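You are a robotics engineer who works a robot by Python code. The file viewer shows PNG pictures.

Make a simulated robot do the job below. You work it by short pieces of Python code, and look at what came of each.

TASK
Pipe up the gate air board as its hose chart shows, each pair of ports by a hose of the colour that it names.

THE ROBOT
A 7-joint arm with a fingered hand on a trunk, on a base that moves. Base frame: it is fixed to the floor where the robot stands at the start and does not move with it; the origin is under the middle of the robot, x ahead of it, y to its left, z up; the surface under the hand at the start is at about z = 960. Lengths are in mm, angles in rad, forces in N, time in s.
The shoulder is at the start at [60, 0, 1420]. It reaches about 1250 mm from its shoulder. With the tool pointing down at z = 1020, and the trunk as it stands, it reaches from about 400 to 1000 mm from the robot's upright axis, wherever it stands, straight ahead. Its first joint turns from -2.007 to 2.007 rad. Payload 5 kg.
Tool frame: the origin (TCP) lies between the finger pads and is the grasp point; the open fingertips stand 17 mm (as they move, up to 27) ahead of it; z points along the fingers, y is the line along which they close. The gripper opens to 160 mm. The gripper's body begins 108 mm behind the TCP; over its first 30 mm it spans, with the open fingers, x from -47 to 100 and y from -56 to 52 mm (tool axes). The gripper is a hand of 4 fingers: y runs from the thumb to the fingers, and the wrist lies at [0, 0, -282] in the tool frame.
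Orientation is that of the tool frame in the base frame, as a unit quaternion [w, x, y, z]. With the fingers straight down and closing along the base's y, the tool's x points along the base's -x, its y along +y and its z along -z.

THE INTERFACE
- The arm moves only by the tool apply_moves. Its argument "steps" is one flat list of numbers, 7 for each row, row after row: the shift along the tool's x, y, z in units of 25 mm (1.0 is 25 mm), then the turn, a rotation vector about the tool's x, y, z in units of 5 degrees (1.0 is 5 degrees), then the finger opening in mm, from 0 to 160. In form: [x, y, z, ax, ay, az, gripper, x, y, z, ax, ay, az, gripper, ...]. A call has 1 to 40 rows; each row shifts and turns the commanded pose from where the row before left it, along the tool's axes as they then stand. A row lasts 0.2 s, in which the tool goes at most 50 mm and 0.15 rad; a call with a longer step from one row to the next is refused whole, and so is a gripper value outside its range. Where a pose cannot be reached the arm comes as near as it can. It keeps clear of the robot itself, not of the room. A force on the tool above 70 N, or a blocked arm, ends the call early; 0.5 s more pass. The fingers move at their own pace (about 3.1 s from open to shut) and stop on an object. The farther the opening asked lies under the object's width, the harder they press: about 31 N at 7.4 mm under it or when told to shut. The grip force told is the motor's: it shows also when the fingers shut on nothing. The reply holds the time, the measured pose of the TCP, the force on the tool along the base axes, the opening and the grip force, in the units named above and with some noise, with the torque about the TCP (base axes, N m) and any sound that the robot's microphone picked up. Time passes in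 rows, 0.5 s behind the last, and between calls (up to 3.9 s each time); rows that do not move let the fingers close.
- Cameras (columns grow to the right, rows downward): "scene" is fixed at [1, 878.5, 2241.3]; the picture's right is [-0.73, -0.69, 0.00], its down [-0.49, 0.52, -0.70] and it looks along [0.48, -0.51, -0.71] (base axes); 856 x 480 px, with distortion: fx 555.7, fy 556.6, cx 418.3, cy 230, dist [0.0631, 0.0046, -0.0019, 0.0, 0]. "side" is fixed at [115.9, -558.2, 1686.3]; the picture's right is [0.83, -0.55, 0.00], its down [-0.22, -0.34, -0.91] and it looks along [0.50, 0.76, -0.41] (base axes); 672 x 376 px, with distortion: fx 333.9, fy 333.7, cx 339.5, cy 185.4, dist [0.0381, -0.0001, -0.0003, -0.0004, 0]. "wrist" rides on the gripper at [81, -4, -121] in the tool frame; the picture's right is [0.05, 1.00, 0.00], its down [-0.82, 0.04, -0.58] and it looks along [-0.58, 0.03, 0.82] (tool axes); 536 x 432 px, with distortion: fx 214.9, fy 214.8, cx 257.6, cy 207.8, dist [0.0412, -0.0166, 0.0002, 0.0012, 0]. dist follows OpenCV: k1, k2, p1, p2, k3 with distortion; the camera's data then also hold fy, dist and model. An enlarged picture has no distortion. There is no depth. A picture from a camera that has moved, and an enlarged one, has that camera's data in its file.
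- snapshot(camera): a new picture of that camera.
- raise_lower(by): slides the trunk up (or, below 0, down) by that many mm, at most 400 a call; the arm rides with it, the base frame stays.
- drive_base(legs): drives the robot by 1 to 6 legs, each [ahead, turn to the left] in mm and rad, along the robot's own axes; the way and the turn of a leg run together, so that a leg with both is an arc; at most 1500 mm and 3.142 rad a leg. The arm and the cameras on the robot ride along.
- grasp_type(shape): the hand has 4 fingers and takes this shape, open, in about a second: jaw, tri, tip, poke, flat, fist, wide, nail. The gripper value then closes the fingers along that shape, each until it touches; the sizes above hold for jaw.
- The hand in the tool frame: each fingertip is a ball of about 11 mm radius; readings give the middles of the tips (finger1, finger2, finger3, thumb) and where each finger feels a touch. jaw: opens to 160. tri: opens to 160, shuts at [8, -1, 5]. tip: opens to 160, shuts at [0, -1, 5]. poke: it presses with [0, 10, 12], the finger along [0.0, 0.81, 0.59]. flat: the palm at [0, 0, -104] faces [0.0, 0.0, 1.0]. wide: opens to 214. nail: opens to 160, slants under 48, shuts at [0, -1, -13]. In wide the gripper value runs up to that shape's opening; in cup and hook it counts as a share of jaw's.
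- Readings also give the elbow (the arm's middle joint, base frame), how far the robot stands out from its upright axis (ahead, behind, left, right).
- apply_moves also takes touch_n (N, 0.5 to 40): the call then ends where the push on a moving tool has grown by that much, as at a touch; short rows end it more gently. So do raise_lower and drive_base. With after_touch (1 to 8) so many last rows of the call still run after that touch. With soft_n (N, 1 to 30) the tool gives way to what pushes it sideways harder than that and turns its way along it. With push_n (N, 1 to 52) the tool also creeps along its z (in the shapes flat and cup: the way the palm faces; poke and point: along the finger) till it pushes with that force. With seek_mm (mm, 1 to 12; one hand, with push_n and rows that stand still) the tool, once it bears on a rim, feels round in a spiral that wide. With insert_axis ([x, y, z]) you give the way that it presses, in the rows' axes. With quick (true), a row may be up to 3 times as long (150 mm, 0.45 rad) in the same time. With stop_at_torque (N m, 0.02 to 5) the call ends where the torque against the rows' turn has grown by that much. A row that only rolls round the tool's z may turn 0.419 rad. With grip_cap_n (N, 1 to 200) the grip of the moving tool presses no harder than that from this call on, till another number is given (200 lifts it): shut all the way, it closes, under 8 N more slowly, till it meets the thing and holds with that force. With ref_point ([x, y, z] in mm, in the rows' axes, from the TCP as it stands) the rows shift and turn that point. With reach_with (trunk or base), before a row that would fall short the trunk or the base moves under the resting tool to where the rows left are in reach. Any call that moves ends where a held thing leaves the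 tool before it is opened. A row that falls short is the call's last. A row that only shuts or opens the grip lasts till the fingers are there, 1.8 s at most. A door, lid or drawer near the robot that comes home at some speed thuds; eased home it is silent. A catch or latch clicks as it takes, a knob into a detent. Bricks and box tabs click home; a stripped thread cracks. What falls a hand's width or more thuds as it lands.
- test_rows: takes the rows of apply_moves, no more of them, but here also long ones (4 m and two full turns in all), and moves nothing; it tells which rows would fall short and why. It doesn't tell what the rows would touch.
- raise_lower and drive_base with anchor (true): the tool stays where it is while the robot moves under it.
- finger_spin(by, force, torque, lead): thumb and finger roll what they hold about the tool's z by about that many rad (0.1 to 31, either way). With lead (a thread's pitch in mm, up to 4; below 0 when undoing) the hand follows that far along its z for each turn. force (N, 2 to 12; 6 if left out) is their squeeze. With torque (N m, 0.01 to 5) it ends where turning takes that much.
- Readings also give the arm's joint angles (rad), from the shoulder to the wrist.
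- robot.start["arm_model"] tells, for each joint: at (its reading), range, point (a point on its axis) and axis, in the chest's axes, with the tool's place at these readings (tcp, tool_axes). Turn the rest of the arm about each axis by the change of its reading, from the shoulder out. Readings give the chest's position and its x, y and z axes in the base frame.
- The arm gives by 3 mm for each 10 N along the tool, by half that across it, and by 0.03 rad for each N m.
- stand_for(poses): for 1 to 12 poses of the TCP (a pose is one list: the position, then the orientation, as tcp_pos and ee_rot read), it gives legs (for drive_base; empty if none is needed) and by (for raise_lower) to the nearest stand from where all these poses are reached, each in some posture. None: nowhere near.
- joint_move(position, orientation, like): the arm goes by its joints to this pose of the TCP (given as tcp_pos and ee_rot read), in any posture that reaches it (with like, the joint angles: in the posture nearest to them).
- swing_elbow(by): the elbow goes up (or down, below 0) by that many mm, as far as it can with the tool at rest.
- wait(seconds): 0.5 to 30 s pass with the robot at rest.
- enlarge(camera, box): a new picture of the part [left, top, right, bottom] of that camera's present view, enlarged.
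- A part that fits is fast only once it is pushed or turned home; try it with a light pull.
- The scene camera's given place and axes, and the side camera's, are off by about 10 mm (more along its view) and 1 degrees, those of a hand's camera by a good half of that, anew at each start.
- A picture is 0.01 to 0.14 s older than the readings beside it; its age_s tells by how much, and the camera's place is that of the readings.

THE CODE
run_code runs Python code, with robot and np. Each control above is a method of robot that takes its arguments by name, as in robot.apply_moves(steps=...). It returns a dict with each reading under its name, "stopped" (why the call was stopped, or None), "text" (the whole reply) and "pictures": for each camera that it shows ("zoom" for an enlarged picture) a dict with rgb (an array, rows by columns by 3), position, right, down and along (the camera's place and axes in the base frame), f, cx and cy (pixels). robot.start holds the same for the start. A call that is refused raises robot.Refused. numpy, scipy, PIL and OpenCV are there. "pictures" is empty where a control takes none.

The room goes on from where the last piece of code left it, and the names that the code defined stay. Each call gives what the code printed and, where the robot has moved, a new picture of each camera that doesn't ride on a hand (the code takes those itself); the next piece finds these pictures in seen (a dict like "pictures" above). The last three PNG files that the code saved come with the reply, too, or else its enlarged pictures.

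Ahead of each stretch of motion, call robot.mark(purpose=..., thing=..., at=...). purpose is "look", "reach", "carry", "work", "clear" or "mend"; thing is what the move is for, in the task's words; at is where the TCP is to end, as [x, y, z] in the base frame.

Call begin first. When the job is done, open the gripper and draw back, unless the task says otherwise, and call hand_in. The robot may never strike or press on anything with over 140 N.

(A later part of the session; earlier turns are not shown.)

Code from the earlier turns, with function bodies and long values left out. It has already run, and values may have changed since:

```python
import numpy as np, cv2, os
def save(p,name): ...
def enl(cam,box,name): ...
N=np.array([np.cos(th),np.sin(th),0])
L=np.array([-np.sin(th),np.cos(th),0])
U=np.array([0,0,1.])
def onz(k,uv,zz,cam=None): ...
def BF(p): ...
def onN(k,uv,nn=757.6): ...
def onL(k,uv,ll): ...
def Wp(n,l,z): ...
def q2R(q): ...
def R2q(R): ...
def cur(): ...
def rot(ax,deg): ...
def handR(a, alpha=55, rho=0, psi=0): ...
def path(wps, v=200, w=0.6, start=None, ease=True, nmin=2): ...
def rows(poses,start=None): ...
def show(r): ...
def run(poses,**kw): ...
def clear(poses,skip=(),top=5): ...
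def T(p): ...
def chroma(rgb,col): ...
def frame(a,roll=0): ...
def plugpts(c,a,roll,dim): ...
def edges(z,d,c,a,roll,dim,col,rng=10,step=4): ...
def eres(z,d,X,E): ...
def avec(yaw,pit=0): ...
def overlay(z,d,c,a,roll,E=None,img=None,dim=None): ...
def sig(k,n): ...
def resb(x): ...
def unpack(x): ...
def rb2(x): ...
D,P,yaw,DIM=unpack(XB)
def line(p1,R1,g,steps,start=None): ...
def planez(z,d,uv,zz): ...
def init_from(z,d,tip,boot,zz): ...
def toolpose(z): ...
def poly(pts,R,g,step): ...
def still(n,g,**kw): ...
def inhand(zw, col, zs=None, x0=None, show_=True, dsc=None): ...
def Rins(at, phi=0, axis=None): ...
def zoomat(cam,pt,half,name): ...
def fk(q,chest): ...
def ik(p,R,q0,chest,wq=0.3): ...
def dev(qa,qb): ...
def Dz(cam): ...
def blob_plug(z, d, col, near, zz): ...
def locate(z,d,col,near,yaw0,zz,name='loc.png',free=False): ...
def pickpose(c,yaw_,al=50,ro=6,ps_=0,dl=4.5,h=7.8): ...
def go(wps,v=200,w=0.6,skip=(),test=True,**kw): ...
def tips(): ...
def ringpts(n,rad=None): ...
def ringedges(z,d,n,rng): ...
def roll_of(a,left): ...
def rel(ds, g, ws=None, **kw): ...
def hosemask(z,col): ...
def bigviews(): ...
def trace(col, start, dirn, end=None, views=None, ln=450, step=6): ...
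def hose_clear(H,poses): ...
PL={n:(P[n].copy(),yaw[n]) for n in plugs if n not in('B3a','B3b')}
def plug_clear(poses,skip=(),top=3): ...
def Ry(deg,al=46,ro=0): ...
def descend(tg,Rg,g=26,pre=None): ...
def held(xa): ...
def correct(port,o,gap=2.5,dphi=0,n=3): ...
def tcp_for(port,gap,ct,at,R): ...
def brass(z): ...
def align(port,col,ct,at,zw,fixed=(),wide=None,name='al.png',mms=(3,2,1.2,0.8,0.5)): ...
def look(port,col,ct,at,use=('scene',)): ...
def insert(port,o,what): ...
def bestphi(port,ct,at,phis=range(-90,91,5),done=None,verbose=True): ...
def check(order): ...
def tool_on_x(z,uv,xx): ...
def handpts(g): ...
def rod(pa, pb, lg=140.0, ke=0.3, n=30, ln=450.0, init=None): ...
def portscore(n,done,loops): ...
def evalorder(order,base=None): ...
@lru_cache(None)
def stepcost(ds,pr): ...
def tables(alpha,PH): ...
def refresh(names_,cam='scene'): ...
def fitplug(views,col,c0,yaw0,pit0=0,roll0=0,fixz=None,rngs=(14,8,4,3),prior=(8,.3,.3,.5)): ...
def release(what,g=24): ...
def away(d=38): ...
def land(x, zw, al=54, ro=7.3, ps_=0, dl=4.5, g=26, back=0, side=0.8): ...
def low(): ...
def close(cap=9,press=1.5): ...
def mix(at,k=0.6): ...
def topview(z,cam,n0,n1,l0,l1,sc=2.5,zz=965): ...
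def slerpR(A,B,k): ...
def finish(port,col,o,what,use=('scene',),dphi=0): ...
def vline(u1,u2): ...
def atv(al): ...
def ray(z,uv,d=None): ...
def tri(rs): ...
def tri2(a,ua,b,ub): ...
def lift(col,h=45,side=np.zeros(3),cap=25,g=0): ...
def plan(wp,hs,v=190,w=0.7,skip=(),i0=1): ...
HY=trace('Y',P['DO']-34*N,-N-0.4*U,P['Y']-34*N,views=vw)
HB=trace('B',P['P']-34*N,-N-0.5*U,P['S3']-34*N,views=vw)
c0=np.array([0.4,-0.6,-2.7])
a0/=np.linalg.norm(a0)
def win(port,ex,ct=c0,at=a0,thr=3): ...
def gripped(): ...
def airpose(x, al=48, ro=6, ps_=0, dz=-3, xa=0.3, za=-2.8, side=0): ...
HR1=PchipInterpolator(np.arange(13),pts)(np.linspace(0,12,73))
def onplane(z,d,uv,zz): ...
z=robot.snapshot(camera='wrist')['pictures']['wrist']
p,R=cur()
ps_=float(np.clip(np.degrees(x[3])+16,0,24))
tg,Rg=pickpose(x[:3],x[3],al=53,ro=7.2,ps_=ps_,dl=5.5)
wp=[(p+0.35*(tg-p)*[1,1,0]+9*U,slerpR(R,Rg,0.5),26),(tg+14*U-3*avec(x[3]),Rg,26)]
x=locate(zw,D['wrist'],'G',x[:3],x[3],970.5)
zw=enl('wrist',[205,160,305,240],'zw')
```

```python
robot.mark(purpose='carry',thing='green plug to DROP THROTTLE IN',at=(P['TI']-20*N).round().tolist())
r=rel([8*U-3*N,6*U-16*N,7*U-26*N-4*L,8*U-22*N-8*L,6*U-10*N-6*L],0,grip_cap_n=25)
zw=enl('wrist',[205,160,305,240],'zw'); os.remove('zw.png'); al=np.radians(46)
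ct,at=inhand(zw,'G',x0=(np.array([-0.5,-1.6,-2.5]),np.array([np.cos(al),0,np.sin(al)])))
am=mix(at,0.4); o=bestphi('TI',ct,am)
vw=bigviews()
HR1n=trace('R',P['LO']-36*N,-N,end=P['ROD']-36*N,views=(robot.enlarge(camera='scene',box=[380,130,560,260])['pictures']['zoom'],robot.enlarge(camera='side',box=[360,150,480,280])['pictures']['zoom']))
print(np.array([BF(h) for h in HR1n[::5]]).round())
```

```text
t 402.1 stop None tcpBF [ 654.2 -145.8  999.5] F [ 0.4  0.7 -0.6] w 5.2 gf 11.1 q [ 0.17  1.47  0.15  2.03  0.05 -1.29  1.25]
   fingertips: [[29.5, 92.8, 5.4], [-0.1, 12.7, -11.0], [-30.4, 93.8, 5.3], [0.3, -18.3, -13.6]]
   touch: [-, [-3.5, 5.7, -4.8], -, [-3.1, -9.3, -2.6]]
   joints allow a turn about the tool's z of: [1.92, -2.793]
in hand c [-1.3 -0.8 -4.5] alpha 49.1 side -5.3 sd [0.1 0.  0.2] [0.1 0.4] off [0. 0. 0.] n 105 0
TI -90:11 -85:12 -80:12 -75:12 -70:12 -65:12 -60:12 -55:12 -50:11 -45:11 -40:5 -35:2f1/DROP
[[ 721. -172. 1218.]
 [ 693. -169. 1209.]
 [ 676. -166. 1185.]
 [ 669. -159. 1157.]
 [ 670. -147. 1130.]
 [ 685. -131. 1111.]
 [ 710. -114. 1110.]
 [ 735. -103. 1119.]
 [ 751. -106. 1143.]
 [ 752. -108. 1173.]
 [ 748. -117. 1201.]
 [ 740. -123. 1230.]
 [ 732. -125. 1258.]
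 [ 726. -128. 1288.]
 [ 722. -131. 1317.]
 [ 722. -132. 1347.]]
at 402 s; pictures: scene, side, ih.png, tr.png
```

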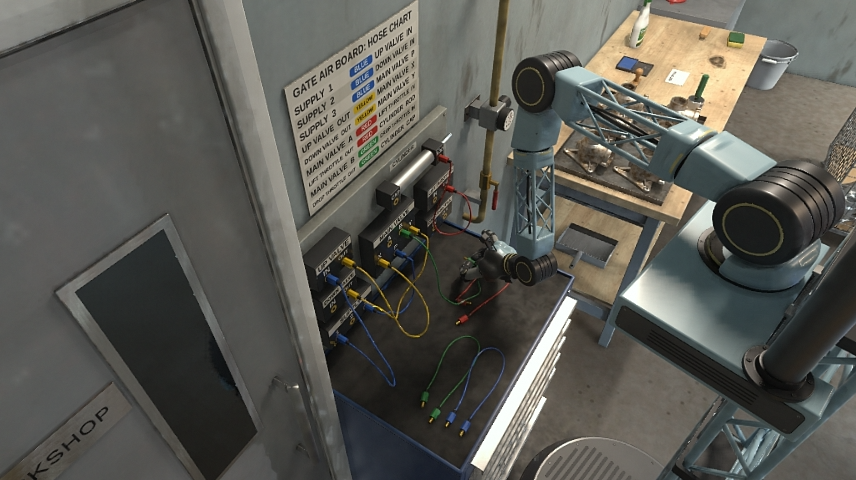

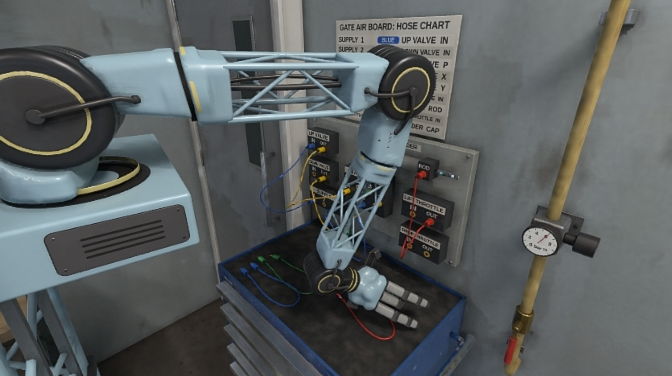

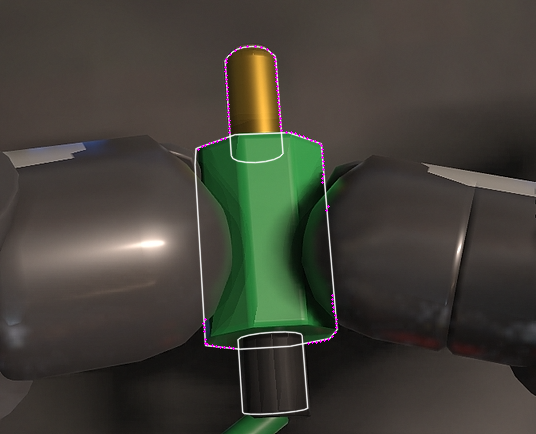

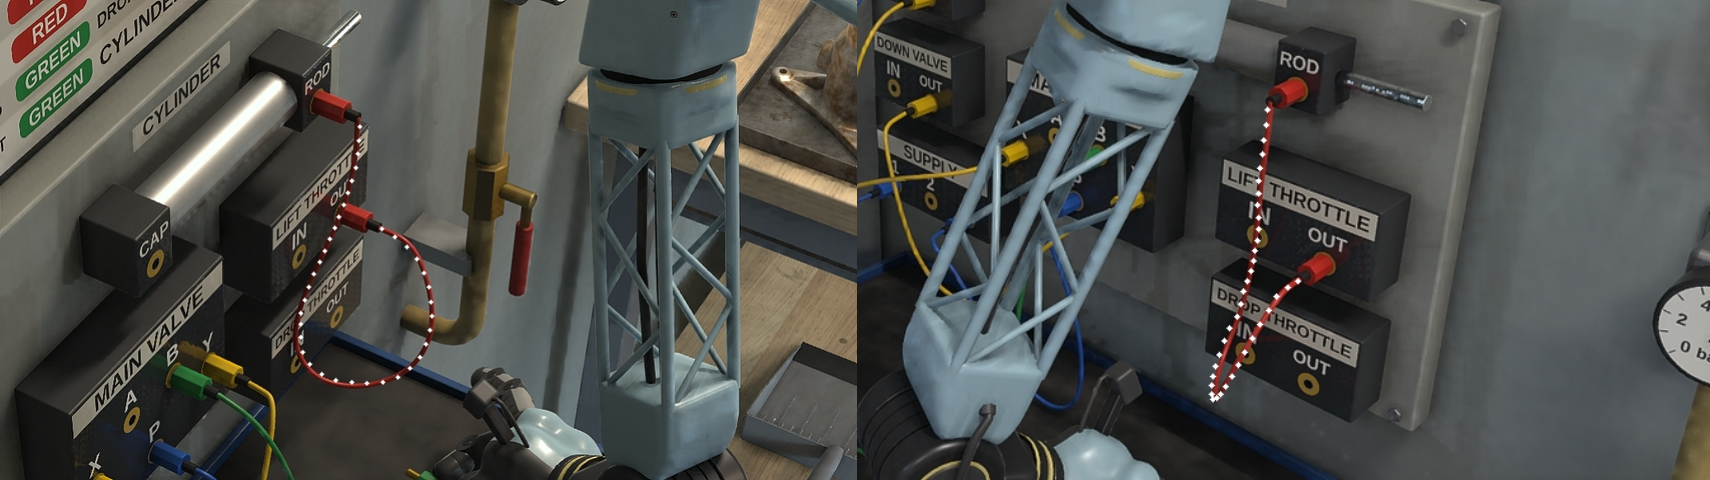

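```python
HR1=HR1n
p,R=cur()
Ri=Rins(am,-55); pre=tcp_for('TI',9,ct,am,Ri)-2*L; print(BF(pre))
wp=[(Wp(628,-190,1050),slerpR(R,Ri,0.45),0),(Wp(645,-218,1098),Ri,0),(Wp(700,-196,1107),Ri,0),(pre-5*N-40*L,Ri,0),(pre,Ri,0)]
ps=plan(wp,dict(HR1=HR1),v=130,w=0.65)
for i in range(0,len(ps)): print(i,BF(ps[i][0]).round(),hose_clear(HR1,[ps[i]])[:3])
```

```text
[ 729.  -115.4 1102.9]
rows 17
HR1 [((-13, 12, 10), 'th'), ((-1, 15, 8), 'palm')]
[((36.0, 12), ('th', 'LO')), ((39.3, 15), ('palm', 'LO')), ((51.4, 15), ('cam', 'LO'))]
[((6.1, 1), ('f3', 'rimR')), ((17.6, 0), ('f3', 'tray')), ((23.0, 15), ('nail', 'DROP'))]
every row is in reach
0 [ 650. -150. 1004.] [((46, 0, 17), 'cam'), ((77, 0, 20), 'palm'), ((85, 0, 19), 'f1')]
1 [ 643. -160. 1014.] [((48, 0, 16), 'cam'), ((80, 0, 19), 'palm'), ((85, 0, 25), 'th')]
2 [ 636. -172. 1028.] [((58, 0, 14), 'cam'), ((71, 0, 24), 'th'), ((80, 0, 18), 'palm')]
3 [ 630. -183. 1040.] [((63, 0, 23), 'th'), ((75, 0, 13), 'cam'), ((83, 0, 17), 'palm')]
4 [ 628. -190. 1050.] [((56, 0, 21), 'th'), ((83, 0, 22), 'nail'), ((88, 0, 14), 'palm')]
5 [ 628. -196. 1059.] [((51, 0, 20), 'th'), ((80, 0, 21), 'nail'), ((95, 0, 14), 'palm')]
6 [ 628. -202. 1068.] [((47, 0, 19), 'th'), ((78, 0, 20), 'nail'), ((94, 0, 20), 'f2')]
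7 [ 631. -207. 1078.] [((46, 0, 19), 'th'), ((76, 0, 19), 'nail'), ((92, 0, 19), 'f2')]
8 [ 635. -213. 1087.] [((45, 0, 17), 'th'), ((74, 0, 19), 'nail'), ((90, 0, 19), 'f2')]
9 [ 645. -218. 1098.] [((43, 0, 15), 'th'), ((70, 0, 19), 'nail'), ((85, 0, 19), 'f2')]
10 [ 668. -213. 1104.] [((27, 0, 15), 'th'), ((56, 0, 19), 'nail'), ((73, 0, 19), 'f2')]
11 [ 691. -203. 1106.] [((11, 0, 11), 'th'), ((48, 0, 19), 'nail'), ((64, 0, 19), 'f2')]
12 [ 708. -186. 1106.] [((-9, 0, 9), 'th'), ((43, 0, 22), 'nail'), ((55, 0, 22), 'f2')]
13 [ 721. -165. 1103.] [((-13, 0, 10), 'th'), ((35, 0, 27), 'nail'), ((38, 0, 10), 'palm')]
14 [ 727. -142. 1103.] [((-6, 0, 11), 'th'), ((18, 0, 30), 'nail'), ((19, 0, 11), 'palm')]
15 [ 729. -124. 1103.] [((4, 0, 32), 'nail'), ((5, 0, 32), 'th'), ((6, 0, 8), 'palm')]
16 [ 729. -115. 1103.] [((-1, 0, 8), 'palm'), ((1, 0, 32), 'th'), ((2, 0, 32), 'nail')]
at 402 s; pictures: scene, side
```

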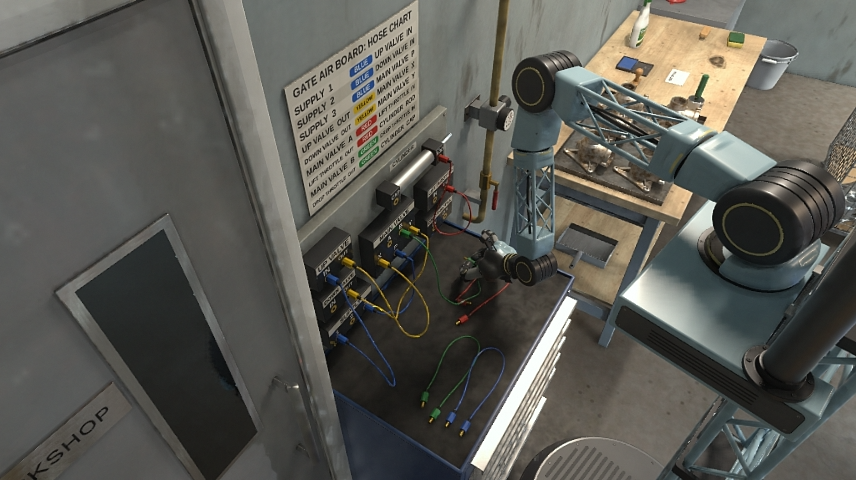

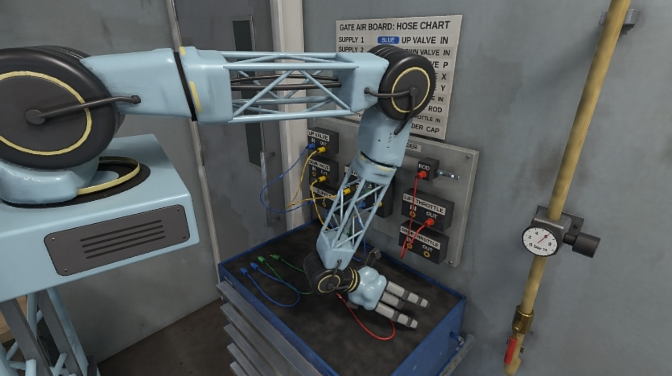

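```python
wp=[(Wp(634,-168,1045),slerpR(R,Ri,0.3),0),(Wp(645,-216,1098),slerpR(R,Ri,0.95),0),(Wp(700,-196,1107),Ri,0),(pre-5*N-40*L,Ri,0),(pre,Ri,0)]
go(wp,v=120,w=0.7)
o1,o2=look('TI','G',ct,am,use=('scene',))
z=robot.snapshot(camera='wrist')['pictures']['wrist']; save(z,'c.png')
zoomat('scene',P['TI']-40*N+40*U,60,'a')
```

```text
[((17.5, 0), ('f3', 'tray')), ((17.8, 1), ('f3', 'rimR')), ((23.0, 15), ('nail', 'DROP'))]
t 405.9 stop None tcpBF [ 727.3 -116.9 1105.2] F [-0.7 -0.1 -0.2] w 5.0 gf 10.9 q [ 0.66  1.39  0.37  1.83 -1.33 -0.77  2.55]
   fingertips: [[30.0, 94.0, 5.5], [-0.1, 12.7, -11.0], [-30.4, 93.8, 5.3], [-0.5, -17.8, -12.4]]
   touch: [-, [-3.5, 5.6, -2.6], -, [-3.3, -9.9, -2.5]]
   joints allow a turn about the tool's z of: [0.524, -6.283]
   err [-1.7 -1.6  2.3] [-0.05 -0.34  0.03]
tip-port [-10.35   1.4   -1.37] yaw -1.0 pitch 2.3 board off [ 5.1 -3.7 -2.3] [(83, {'TI': 48}), (0, {'TI': 48, 'TO': 48})]
ray shift -0.7 score 52
tip-port [-11.59  -0.77   0.2 ] yaw 0.5 pitch 0.3 board off [ 5.1 -3.8 -2.3] [(78, {'TI': 48}), (0, {'TI': 48, 'TO': 48}), (60, {})]
at 406 s; pictures: scene, side, al.png, c.png, a.png
```

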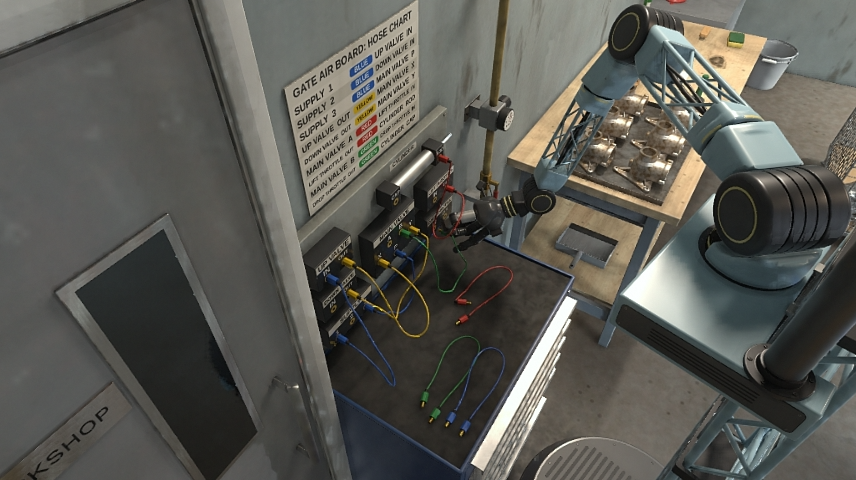

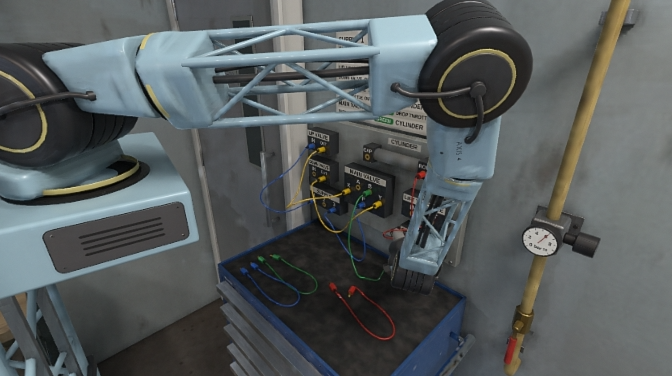

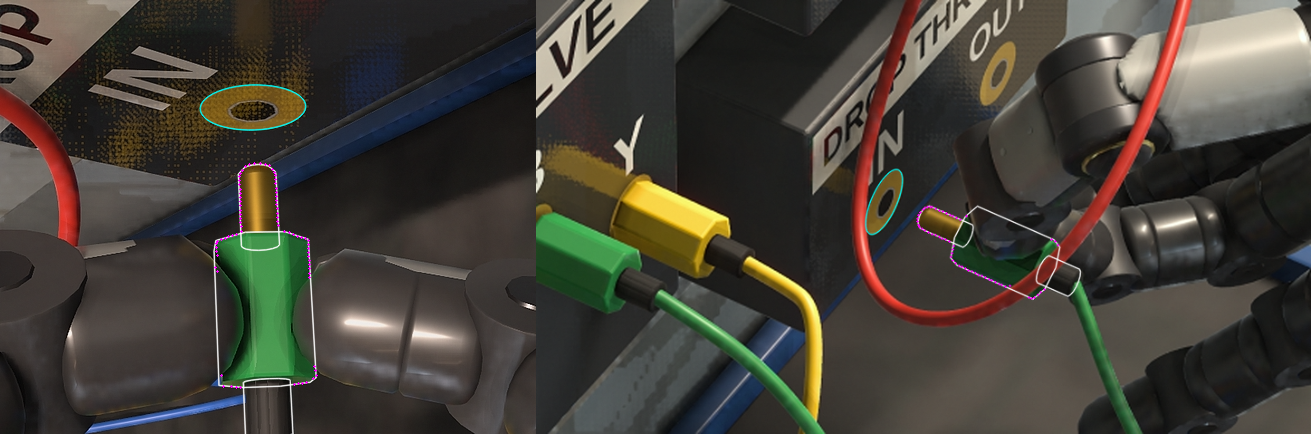

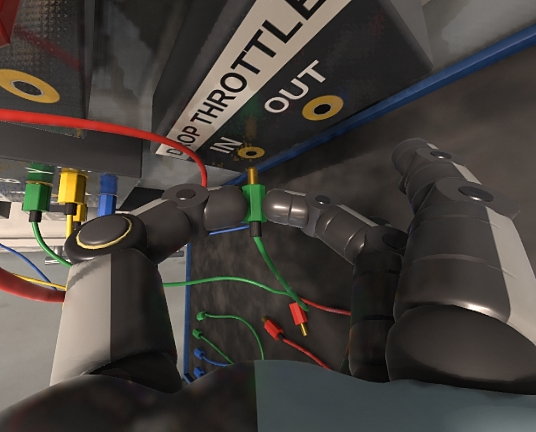

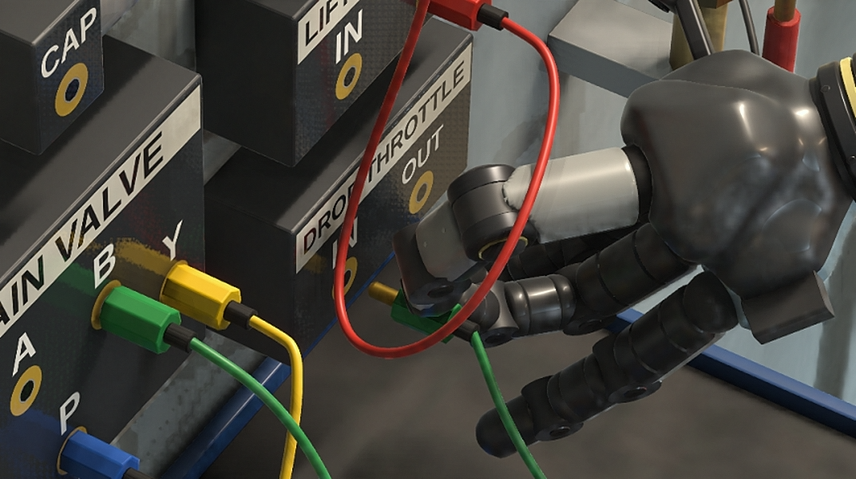

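```python
o1,o2=finish('TI','G',o2,('green','DROP THROTTLE IN'),use=('scene',))
zoomat('scene',P['TI']-20*N,36,'a')
```

```text
held [-1.1 -1.  -3.9] alpha 46.2 move [ 8.6  0.8 -0.2] turn 0.0
t 407.2 stop None tcpBF [ 736.9 -116.5 1102.6] F [-0.2  0.1 -0.2] w 5.0 gf 11.1 q [ 0.65  1.39  0.38  1.81 -1.33 -0.77  2.57]
   fingertips: [[30.0, 94.0, 5.5], [-0.1, 12.7, -11.0], [-30.4, 93.8, 5.3], [-0.5, -17.8, -12.4]]
   touch: [-, [-2.6, 5.4, -3.0], -, [-3.4, -9.6, -2.4]]
   joints allow a turn about the tool's z of: [0.524, -6.283]
tip-port [-2.25  0.25 -0.06] yaw 0.1 pitch 0.7 board off [ 3.2 -2.5 -2.1] [(78, {'TI': 41}), (0, {'TI': 42, 'TO': 48})]
ray shift -2.1 score 51
tip-port [-2.37  0.14  0.05] yaw 0.6 pitch 0.5 board off [ 3.3 -2.4 -2.2] [(77, {'TI': 41}), (0, {'TI': 42, 'TO': 48}), (57, {})]
t 409.2 stop None tcpBF [ 746.8 -116.1 1103.6] F [-3.1 -0.3 -0.4] w 4.9 gf 25.0 q [ 0.64  1.39  0.38  1.79 -1.34 -0.76  2.58]
   fingertips: [[29.4, 95.1, 4.0], [-0.1, 12.7, -11.0], [-29.5, 95.0, 4.7], [-0.5, -17.8, -12.4]]
   touch: [-, [-2.8, 5.8, -2.3], -, [-2.0, -10.4, -1.9]]
   joints allow a turn about the tool's z of: [0.524, -6.283]
depth 7.5
t 411.0 stop None tcpBF [ 752.1 -116.3 1104.6] F [-17.5   1.1   0.9] w 3.7 gf 24.7 q [ 0.63  1.4   0.38  1.77 -1.35 -0.75  2.61]
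   fingertips: [[29.4, 95.1, 4.0], [-0.1, 12.7, -11.0], [-29.5, 95.0, 4.7], [-0.5, -17.8, -12.4]]
   touch: [-, [-1.5, 6.0, -1.9], -, [-3.2, -9.5, -1.4]]
   joints allow a turn about the tool's z of: [0.349, -6.283]
   heard: snap
depth 12.8
SNAP TI
at 411 s; pictures: scene, side, al.png, zw.png, a.png
```

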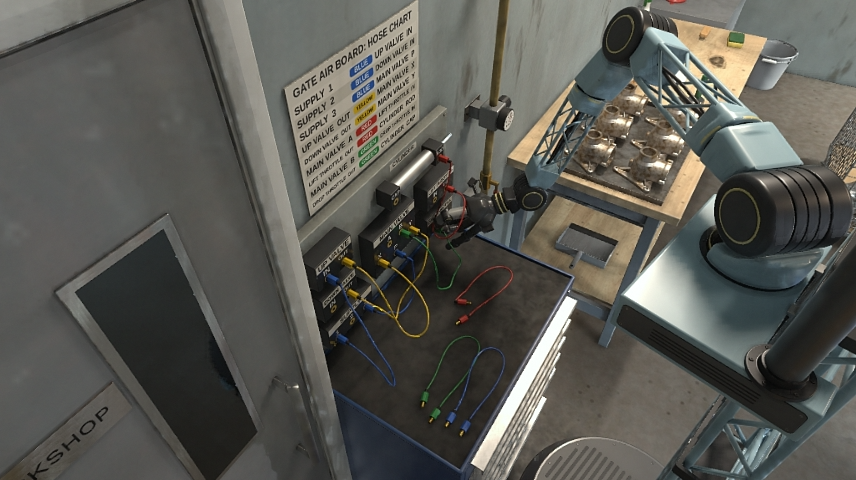

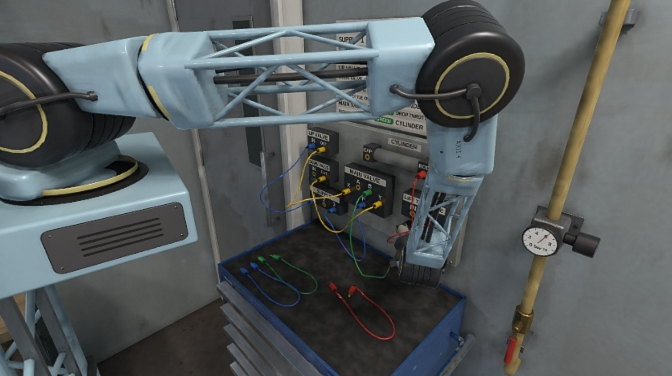

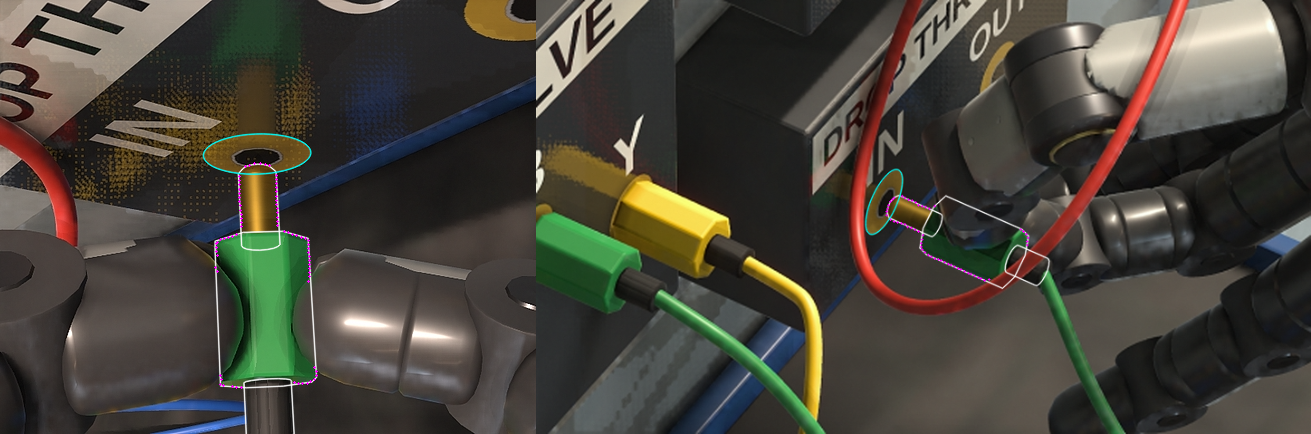

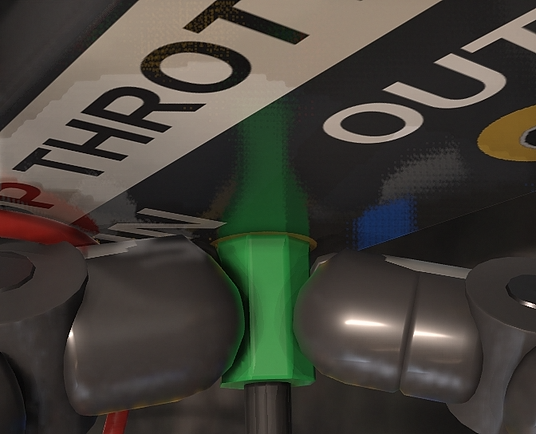

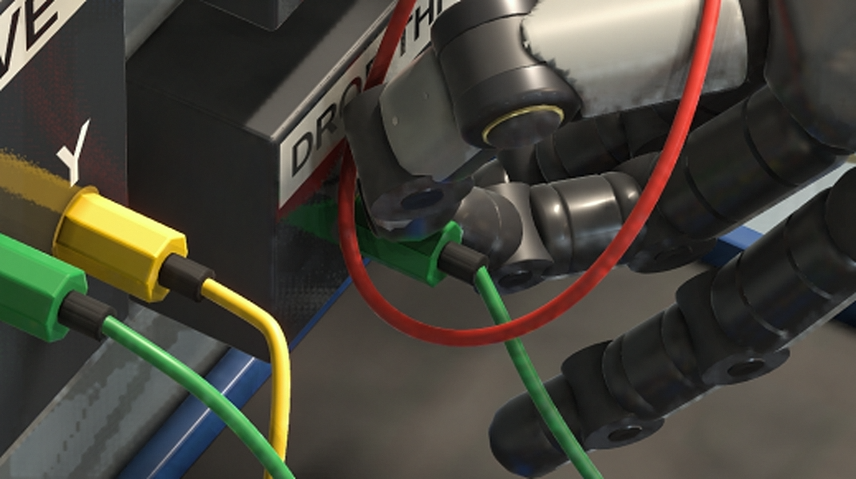

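```python
release('green plug in DROP THROTTLE IN')
p,R=cur(); print(BF(p))
wp=[(p-16*N-30*L+14*U,R,24),(p-55*N-68*L+24*U,R,24),(Wp(620,-205,1135),slerpR(R,Ry(20,52,7),0.2),25)]
ps=plan(wp,dict(HR1=HR1),v=150,w=0.7)
go(wp,v=150,w=0.7)
HG2=trace('G',P['B']-36*N,-N,end=P['TI']-36*N)
print(np.array([BF(h) for h in HG2[::5]]).round())
refresh(['R2a','R2b'])
zoomat('scene',Wp(620,-40,1000),80,'a')
```

```text
t 412.4 stop None tcpBF [ 751.7 -116.7 1102.9] F [ 1.1  0.1 -0.4] w 24.8 gf 0.1 q [ 0.63  1.4   0.38  1.78 -1.34 -0.75  2.6 ]
   fingertips: [[30.0, 125.2, -14.9], [0.1, 22.8, -11.7], [-29.5, 125.1, -14.9], [-0.4, -24.6, -13.4]]
   joints allow a turn about the tool's z of: [0.349, -6.283]
[ 751.7 -116.7 1102.9]
rows 8
HR1 [((-9, 2, 8), 'th'), ((12, 0, 9), 'palm')]
[((15.6, 0), ('nail', 'TI')), ((21.6, 0), ('th', 'TI')), ((26.7, 1), ('th', 'LO'))]
[((12.4, 0), ('nail', 'DROP')), ((15.6, 0), ('th', 'DROP')), ((18.1, 0), ('f2', 'DROP'))]
every row is in reach
[((3.4, 0), ('nail', 'DROP')), ((6.5, 0), ('th', 'DROP')), ((9.0, 0), ('f2', 'DROP'))]
t 414.5 stop None tcpBF [ 618.3 -203.  1135.6] F [-0.1  1.  -0.3] w 25.4 gf 0.1 q [ 0.8   1.26  0.26  2.   -1.42 -0.82  2.31]
   fingertips: [[30.0, 125.2, -14.9], [0.1, 22.8, -11.7], [-29.5, 125.1, -14.9], [0.1, -26.2, -13.9]]
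   joints allow a turn about the tool's z of: [0.698, -5.934]
   err [-1.7  2.   0.6] [ 0.26 -0.23  0.02]
[[ 722.   52. 1233.]
 [ 696.   49. 1219.]
 [ 677.   45. 1196.]
 [ 666.   42. 1168.]
 [ 660.   40. 1139.]
 [ 657.   38. 1109.]
 [ 658.   34. 1080.]
 [ 659.   26. 1051.]
 [ 654.    5. 1031.]
 [ 647.  -22. 1019.]
 [ 652.  -50. 1015.]
 [ 658.  -78. 1026.]
 [ 666. -100. 1044.]
 [ 687. -105. 1065.]
 [ 708. -107. 1085.]
 [ 726. -111. 1110.]]
R2a plug [605.6 -18.6 971. ] yaw -156.7 pitch 0.4 roll 3.5 inl 89 94
R2b plug [573.5  31.7 971. ] yaw 68.5 pitch -0.3 roll -2.8 inl 93 94
at 415 s; pictures: scene, side, tr.png, a.png
```

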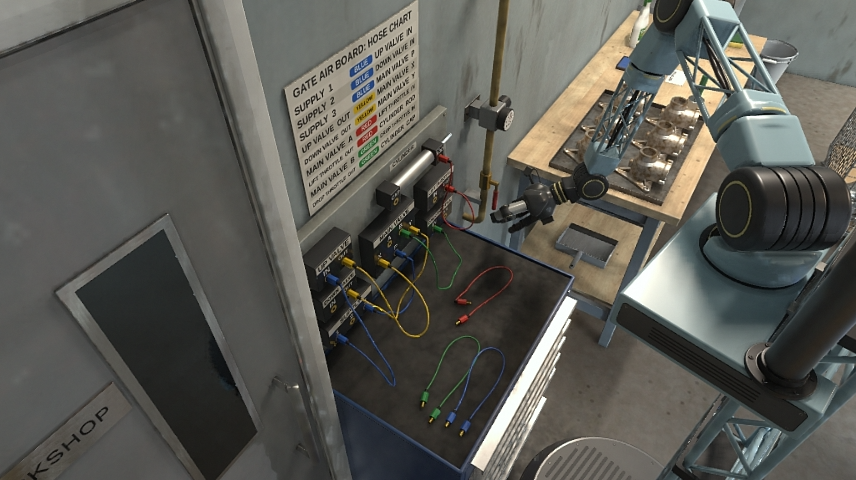

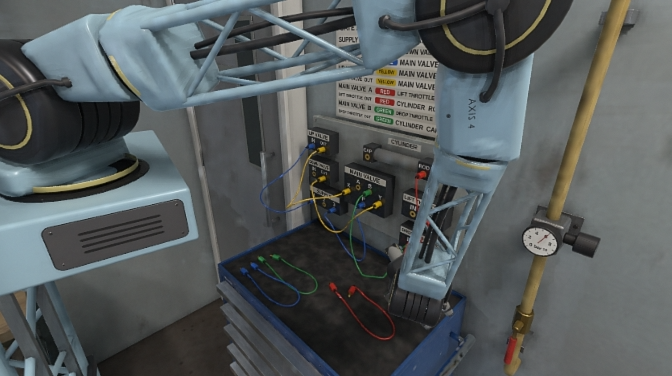

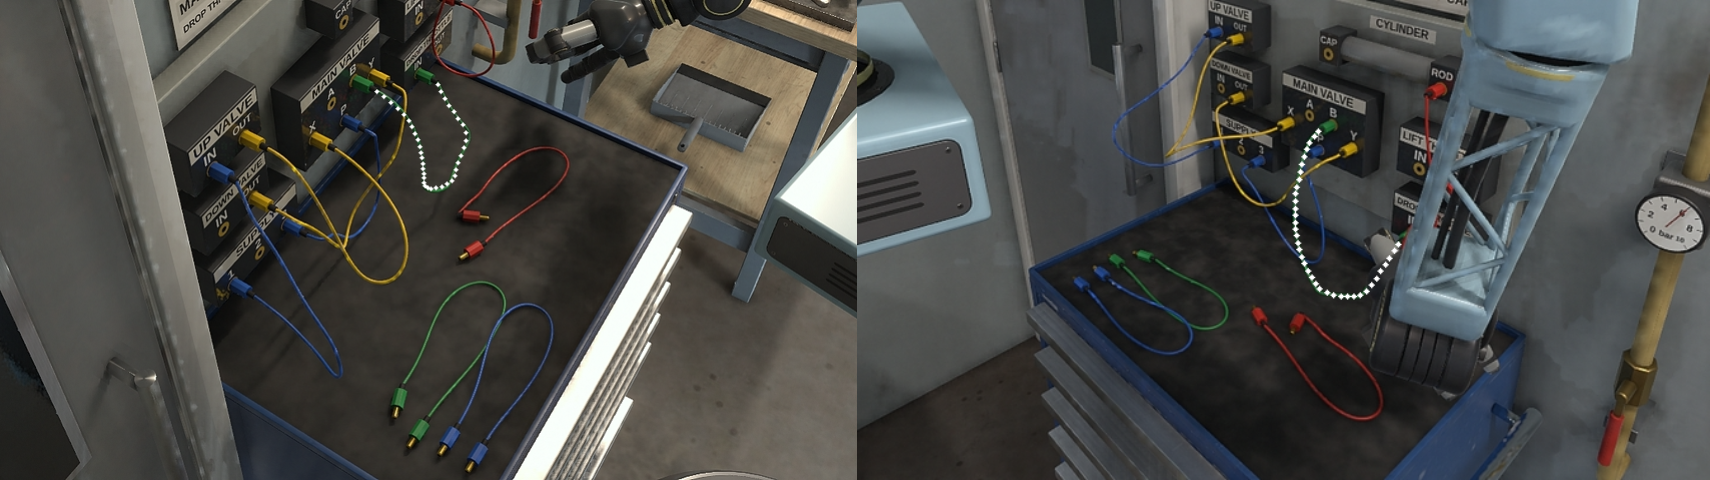

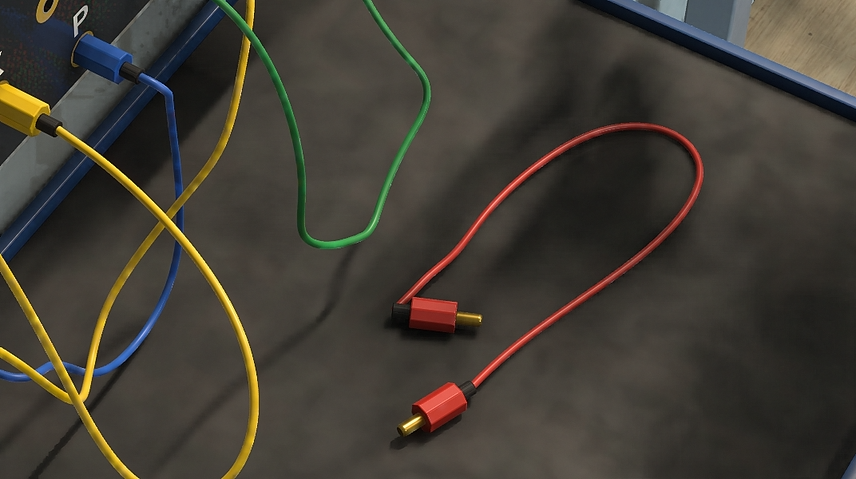

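```python
cb,yb=PL['R2b']; ca,ya=PL['R2a']
HR2=trace('R',cb-22*avec(yb)-3*U,-avec(yb),end=ca-22*avec(ya))
print(np.array([BF(h) for h in HR2[::6]]).round())
for ps_ in (34,28,20,10,0,-10):
    tg,Rg=pickpose(cb,yb,al=52,ro=6.9,ps_=ps_,dl=5.5)
    print(ps_,hose_clear(HG2,[(tg,Rg,25)])[:2],hose_clear(HG2,[(tg,Rg,0)])[:1],hose_clear(HR2[10:],[(tg,Rg,25)])[:2],plug_clear([(tg,Rg,25)],skip=('R2b',))[:1])
for nm in ('LI',): bestphi(nm,c0,a0,phis=range(-120,141,4))
bestphi('A',c0,a0,phis=range(-130,141,4));
```

```text
[[ 565.   11.  968.]
 [ 555.  -21.  981.]
 [ 545.  -54.  987.]
 [ 533.  -88.  985.]
 [ 527. -122.  975.]
 [ 527. -157.  965.]
 [ 538. -190.  963.]
 [ 570. -198.  966.]
 [ 591. -172.  975.]
 [ 603. -139.  979.]
 [ 610. -104.  978.]
 [ 614.  -68.  975.]
 [ 621.  -33.  973.]]
34 [((-7, 0, 52), 'f1'), ((47, 0, 46), 'f2')] [((-3, 0, 48), 'f1')] [((-9, 0, 52), 'f3'), ((18, 0, 64), 'f2')] [((-1.4, 0), ('f2', 'R2a'))]
28 [((-8, 0, 51), 'f1'), ((42, 0, 46), 'f2')] [((-8, 0, 47), 'f1')] [((-5, 0, 53), 'f3'), ((15, 0, 65), 'f2')] [((-0.9, 0), ('f2', 'R2a'))]
20 [((0, 0, 49), 'f1'), ((34, 0, 46), 'f2')] [((-5, 0, 46), 'f1')] [((0, 0, 54), 'f3'), ((11, 0, 65), 'f2')] [((0.3, 0), ('f2', 'R2a'))]
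10 [((4, 0, 46), 'f1'), ((23, 0, 47), 'f2')] [((-11, 0, 44), 'f1')] [((6, 0, 56), 'f3'), ((10, 0, 65), 'f2')] [((2.6, 0), ('f2', 'R2a'))]
0 [((4, 0, 44), 'f1'), ((13, 0, 46), 'f2')] [((-6, 0, 42), 'f1')] [((10, 0, 65), 'f2'), ((11, 0, 57), 'f3')] [((7.1, 0), ('f2', 'R2a'))]
-10 [((-1, 0, 41), 'f1'), ((7, 0, 45), 'f2')] [((-8, 0, 40), 'f1')] [((12, 0, 5), 'palm'), ((14, 0, 65), 'f2')] [((12.5, 0), ('f2', 'R2a'))]
LI 32:-1f1/LIFT 36:4f1/LIFT 40:2f1/CYL 44:-3f1/CYL 112:-0f1/CYL 116:5 120:7 124:2f1/MAIN 128:-2f1/MAIN
A -130:-0f1/MAIN -126:3f1/MAIN -122:6 -118:8 -114:9 -110:5 -106:1f2/P 78:1f1/CYL 82:8 86:6 90:-1cam/DO 94:-3cam/DO 98:0cam/DO 102:4 106:1th/P 110:-3th/P
at 415 s; pictures: tr.png
```

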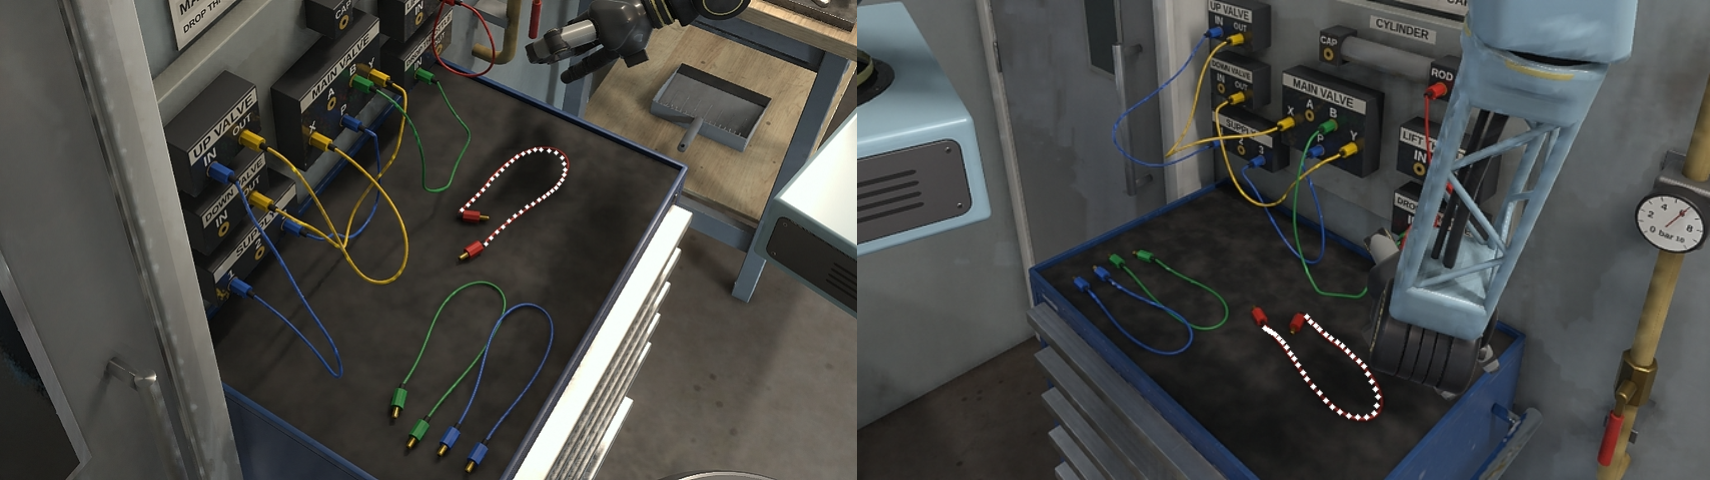

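```python
p,R=cur()
tg,Rg=pickpose(cb,yb,al=52,ro=6.9,ps_=6,dl=5.5); print(BF(tg))
wp=[(Wp(545,-120,1075),slerpR(R,Rg,0.55),25),(Wp(520,-5,1003),slerpR(R,Rg,0.97),25),(tg+19*U,Rg,25)]
ps=plan(wp,dict(HG2=HG2,HR1=HR1),v=190,w=0.75,skip=('R2b',))
for i in range(6,len(ps)): print(i,BF(ps[i][0]).round(),hose_clear(HG2,[ps[i]])[:2],BF(ps[i][0]+ps[i][1]@np.array([30,125,-15])).round())
```

```text
[578.6  34.  968.5]
rows 13
HG2 [((4, 11, 51), 'f3'), ((12, 9, 46), 'f1')]
HR1 [((61, 6, 23), 'f1'), ((70, 0, 17), 'nail')]
[((19.9, 11), ('f2', 'R2a')), ((37.6, 11), ('nail', 'R2a')), ((45.0, 9), ('f3', 'R2a'))]
[((18.2, 11), ('f3', 'tray')), ((19.5, 11), ('nail', 'tray')), ((20.0, 11), ('th', 'tray'))]
every row is in reach
6 [ 535.  -96. 1058.] [((84, 0, 61), 'f1'), ((103, 0, 59), 'f2')] [ 628. -186. 1071.]
7 [ 526.  -70. 1040.] [((52, 0, 61), 'f1'), ((87, 0, 59), 'f3')] [ 627. -147. 1065.]
8 [ 520.  -39. 1021.] [((30, 0, 59), 'f1'), ((61, 0, 58), 'f3')] [ 626. -104. 1057.]
9 [ 520.   -7. 1004.] [((27, 0, 53), 'f1'), ((42, 0, 55), 'f3')] [ 629.  -61. 1048.]
10 [543.  18. 993.] [((12, 0, 46), 'f1'), ((18, 0, 51), 'f3')] [ 652.  -32. 1040.]
11 [567.  29. 989.] [((8, 0, 51), 'f3'), ((17, 0, 44), 'f1')] [ 676.  -21. 1036.]
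12 [579.  34. 988.] [((4, 0, 51), 'f3'), ((19, 0, 46), 'f2')] [ 688.  -16. 1035.]
at 415 s; pictures: scene, side
```

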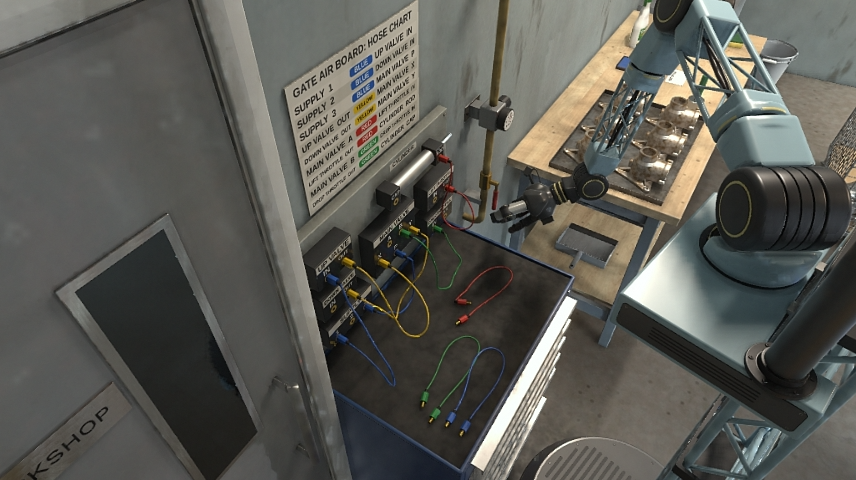

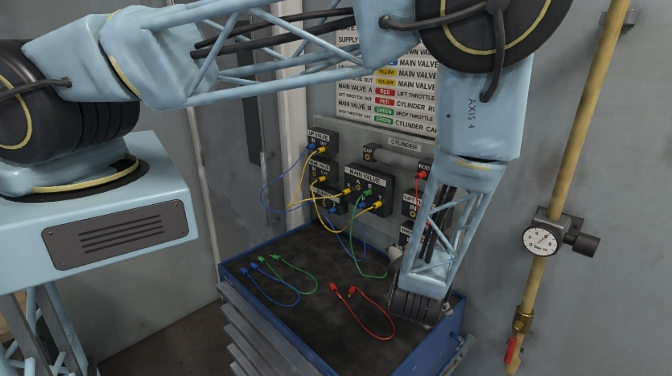

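```python
robot.mark(purpose='reach',thing='plug of the second red hose',at=tg.round().tolist())
wp=[(Wp(550,-115,1075),slerpR(R,Rg,0.55),25),(Wp(538,0,1008),slerpR(R,Rg,0.97),25),(tg+22*U,Rg,25)]
go(wp,v=190,w=0.75)
zw=enl('wrist',[170,125,360,275],'zw'); x=locate(zw,D['wrist'],'R',cb,yb,970.5)
HR1=trace('R',P['LO']-36*N,-N,end=P['ROD']-36*N,views=(robot.enlarge(camera='scene',box=[380,130,560,260])['pictures']['zoom'],robot.enlarge(camera='side',box=[360,150,480,280])['pictures']['zoom']))
print(np.array([BF(h) for h in HR1[::5]]).round())
```

```text
[((21.2, 12), ('f3', 'tray')), ((22.5, 12), ('nail', 'tray')), ((23.0, 12), ('th', 'tray'))]
t 417.7 stop None tcpBF [578.6  33.4 988. ] F [-0.1 -0.5  0.3] w 25.4 gf 0.1 q [ 0.45  1.51  0.26  1.94 -1.26 -0.68  0.96]
   fingertips: [[30.0, 125.2, -14.9], [0.1, 22.8, -11.7], [-29.5, 125.1, -14.9], [0.1, -26.2, -13.9]]
   joints allow a turn about the tool's z of: [4.538, -4.712]
   err [ 0.  -0.6 -2.5] [ 0.01  0.32 -0.28]
plug [575.5  30.7 970.6] yaw 68.7 pitch -0.1 roll 5.8 inl 83 84
[[ 721. -172. 1218.]
 [ 698. -179. 1201.]
 [ 684. -184. 1176.]
 [ 671. -178. 1150.]
 [ 667. -163. 1125.]
 [ 685. -150. 1107.]
 [ 715. -148. 1106.]
 [ 743. -146. 1116.]
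 [ 754. -150. 1142.]
 [ 752. -149. 1171.]
 [ 746. -148. 1201.]
 [ 739. -145. 1230.]
 [ 733. -144. 1259.]
 [ 728. -142. 1289.]
 [ 724. -136. 1318.]
 [ 721. -130. 1347.]]
at 418 s; pictures: scene, side, zw.png, loc.png, tr.png
```

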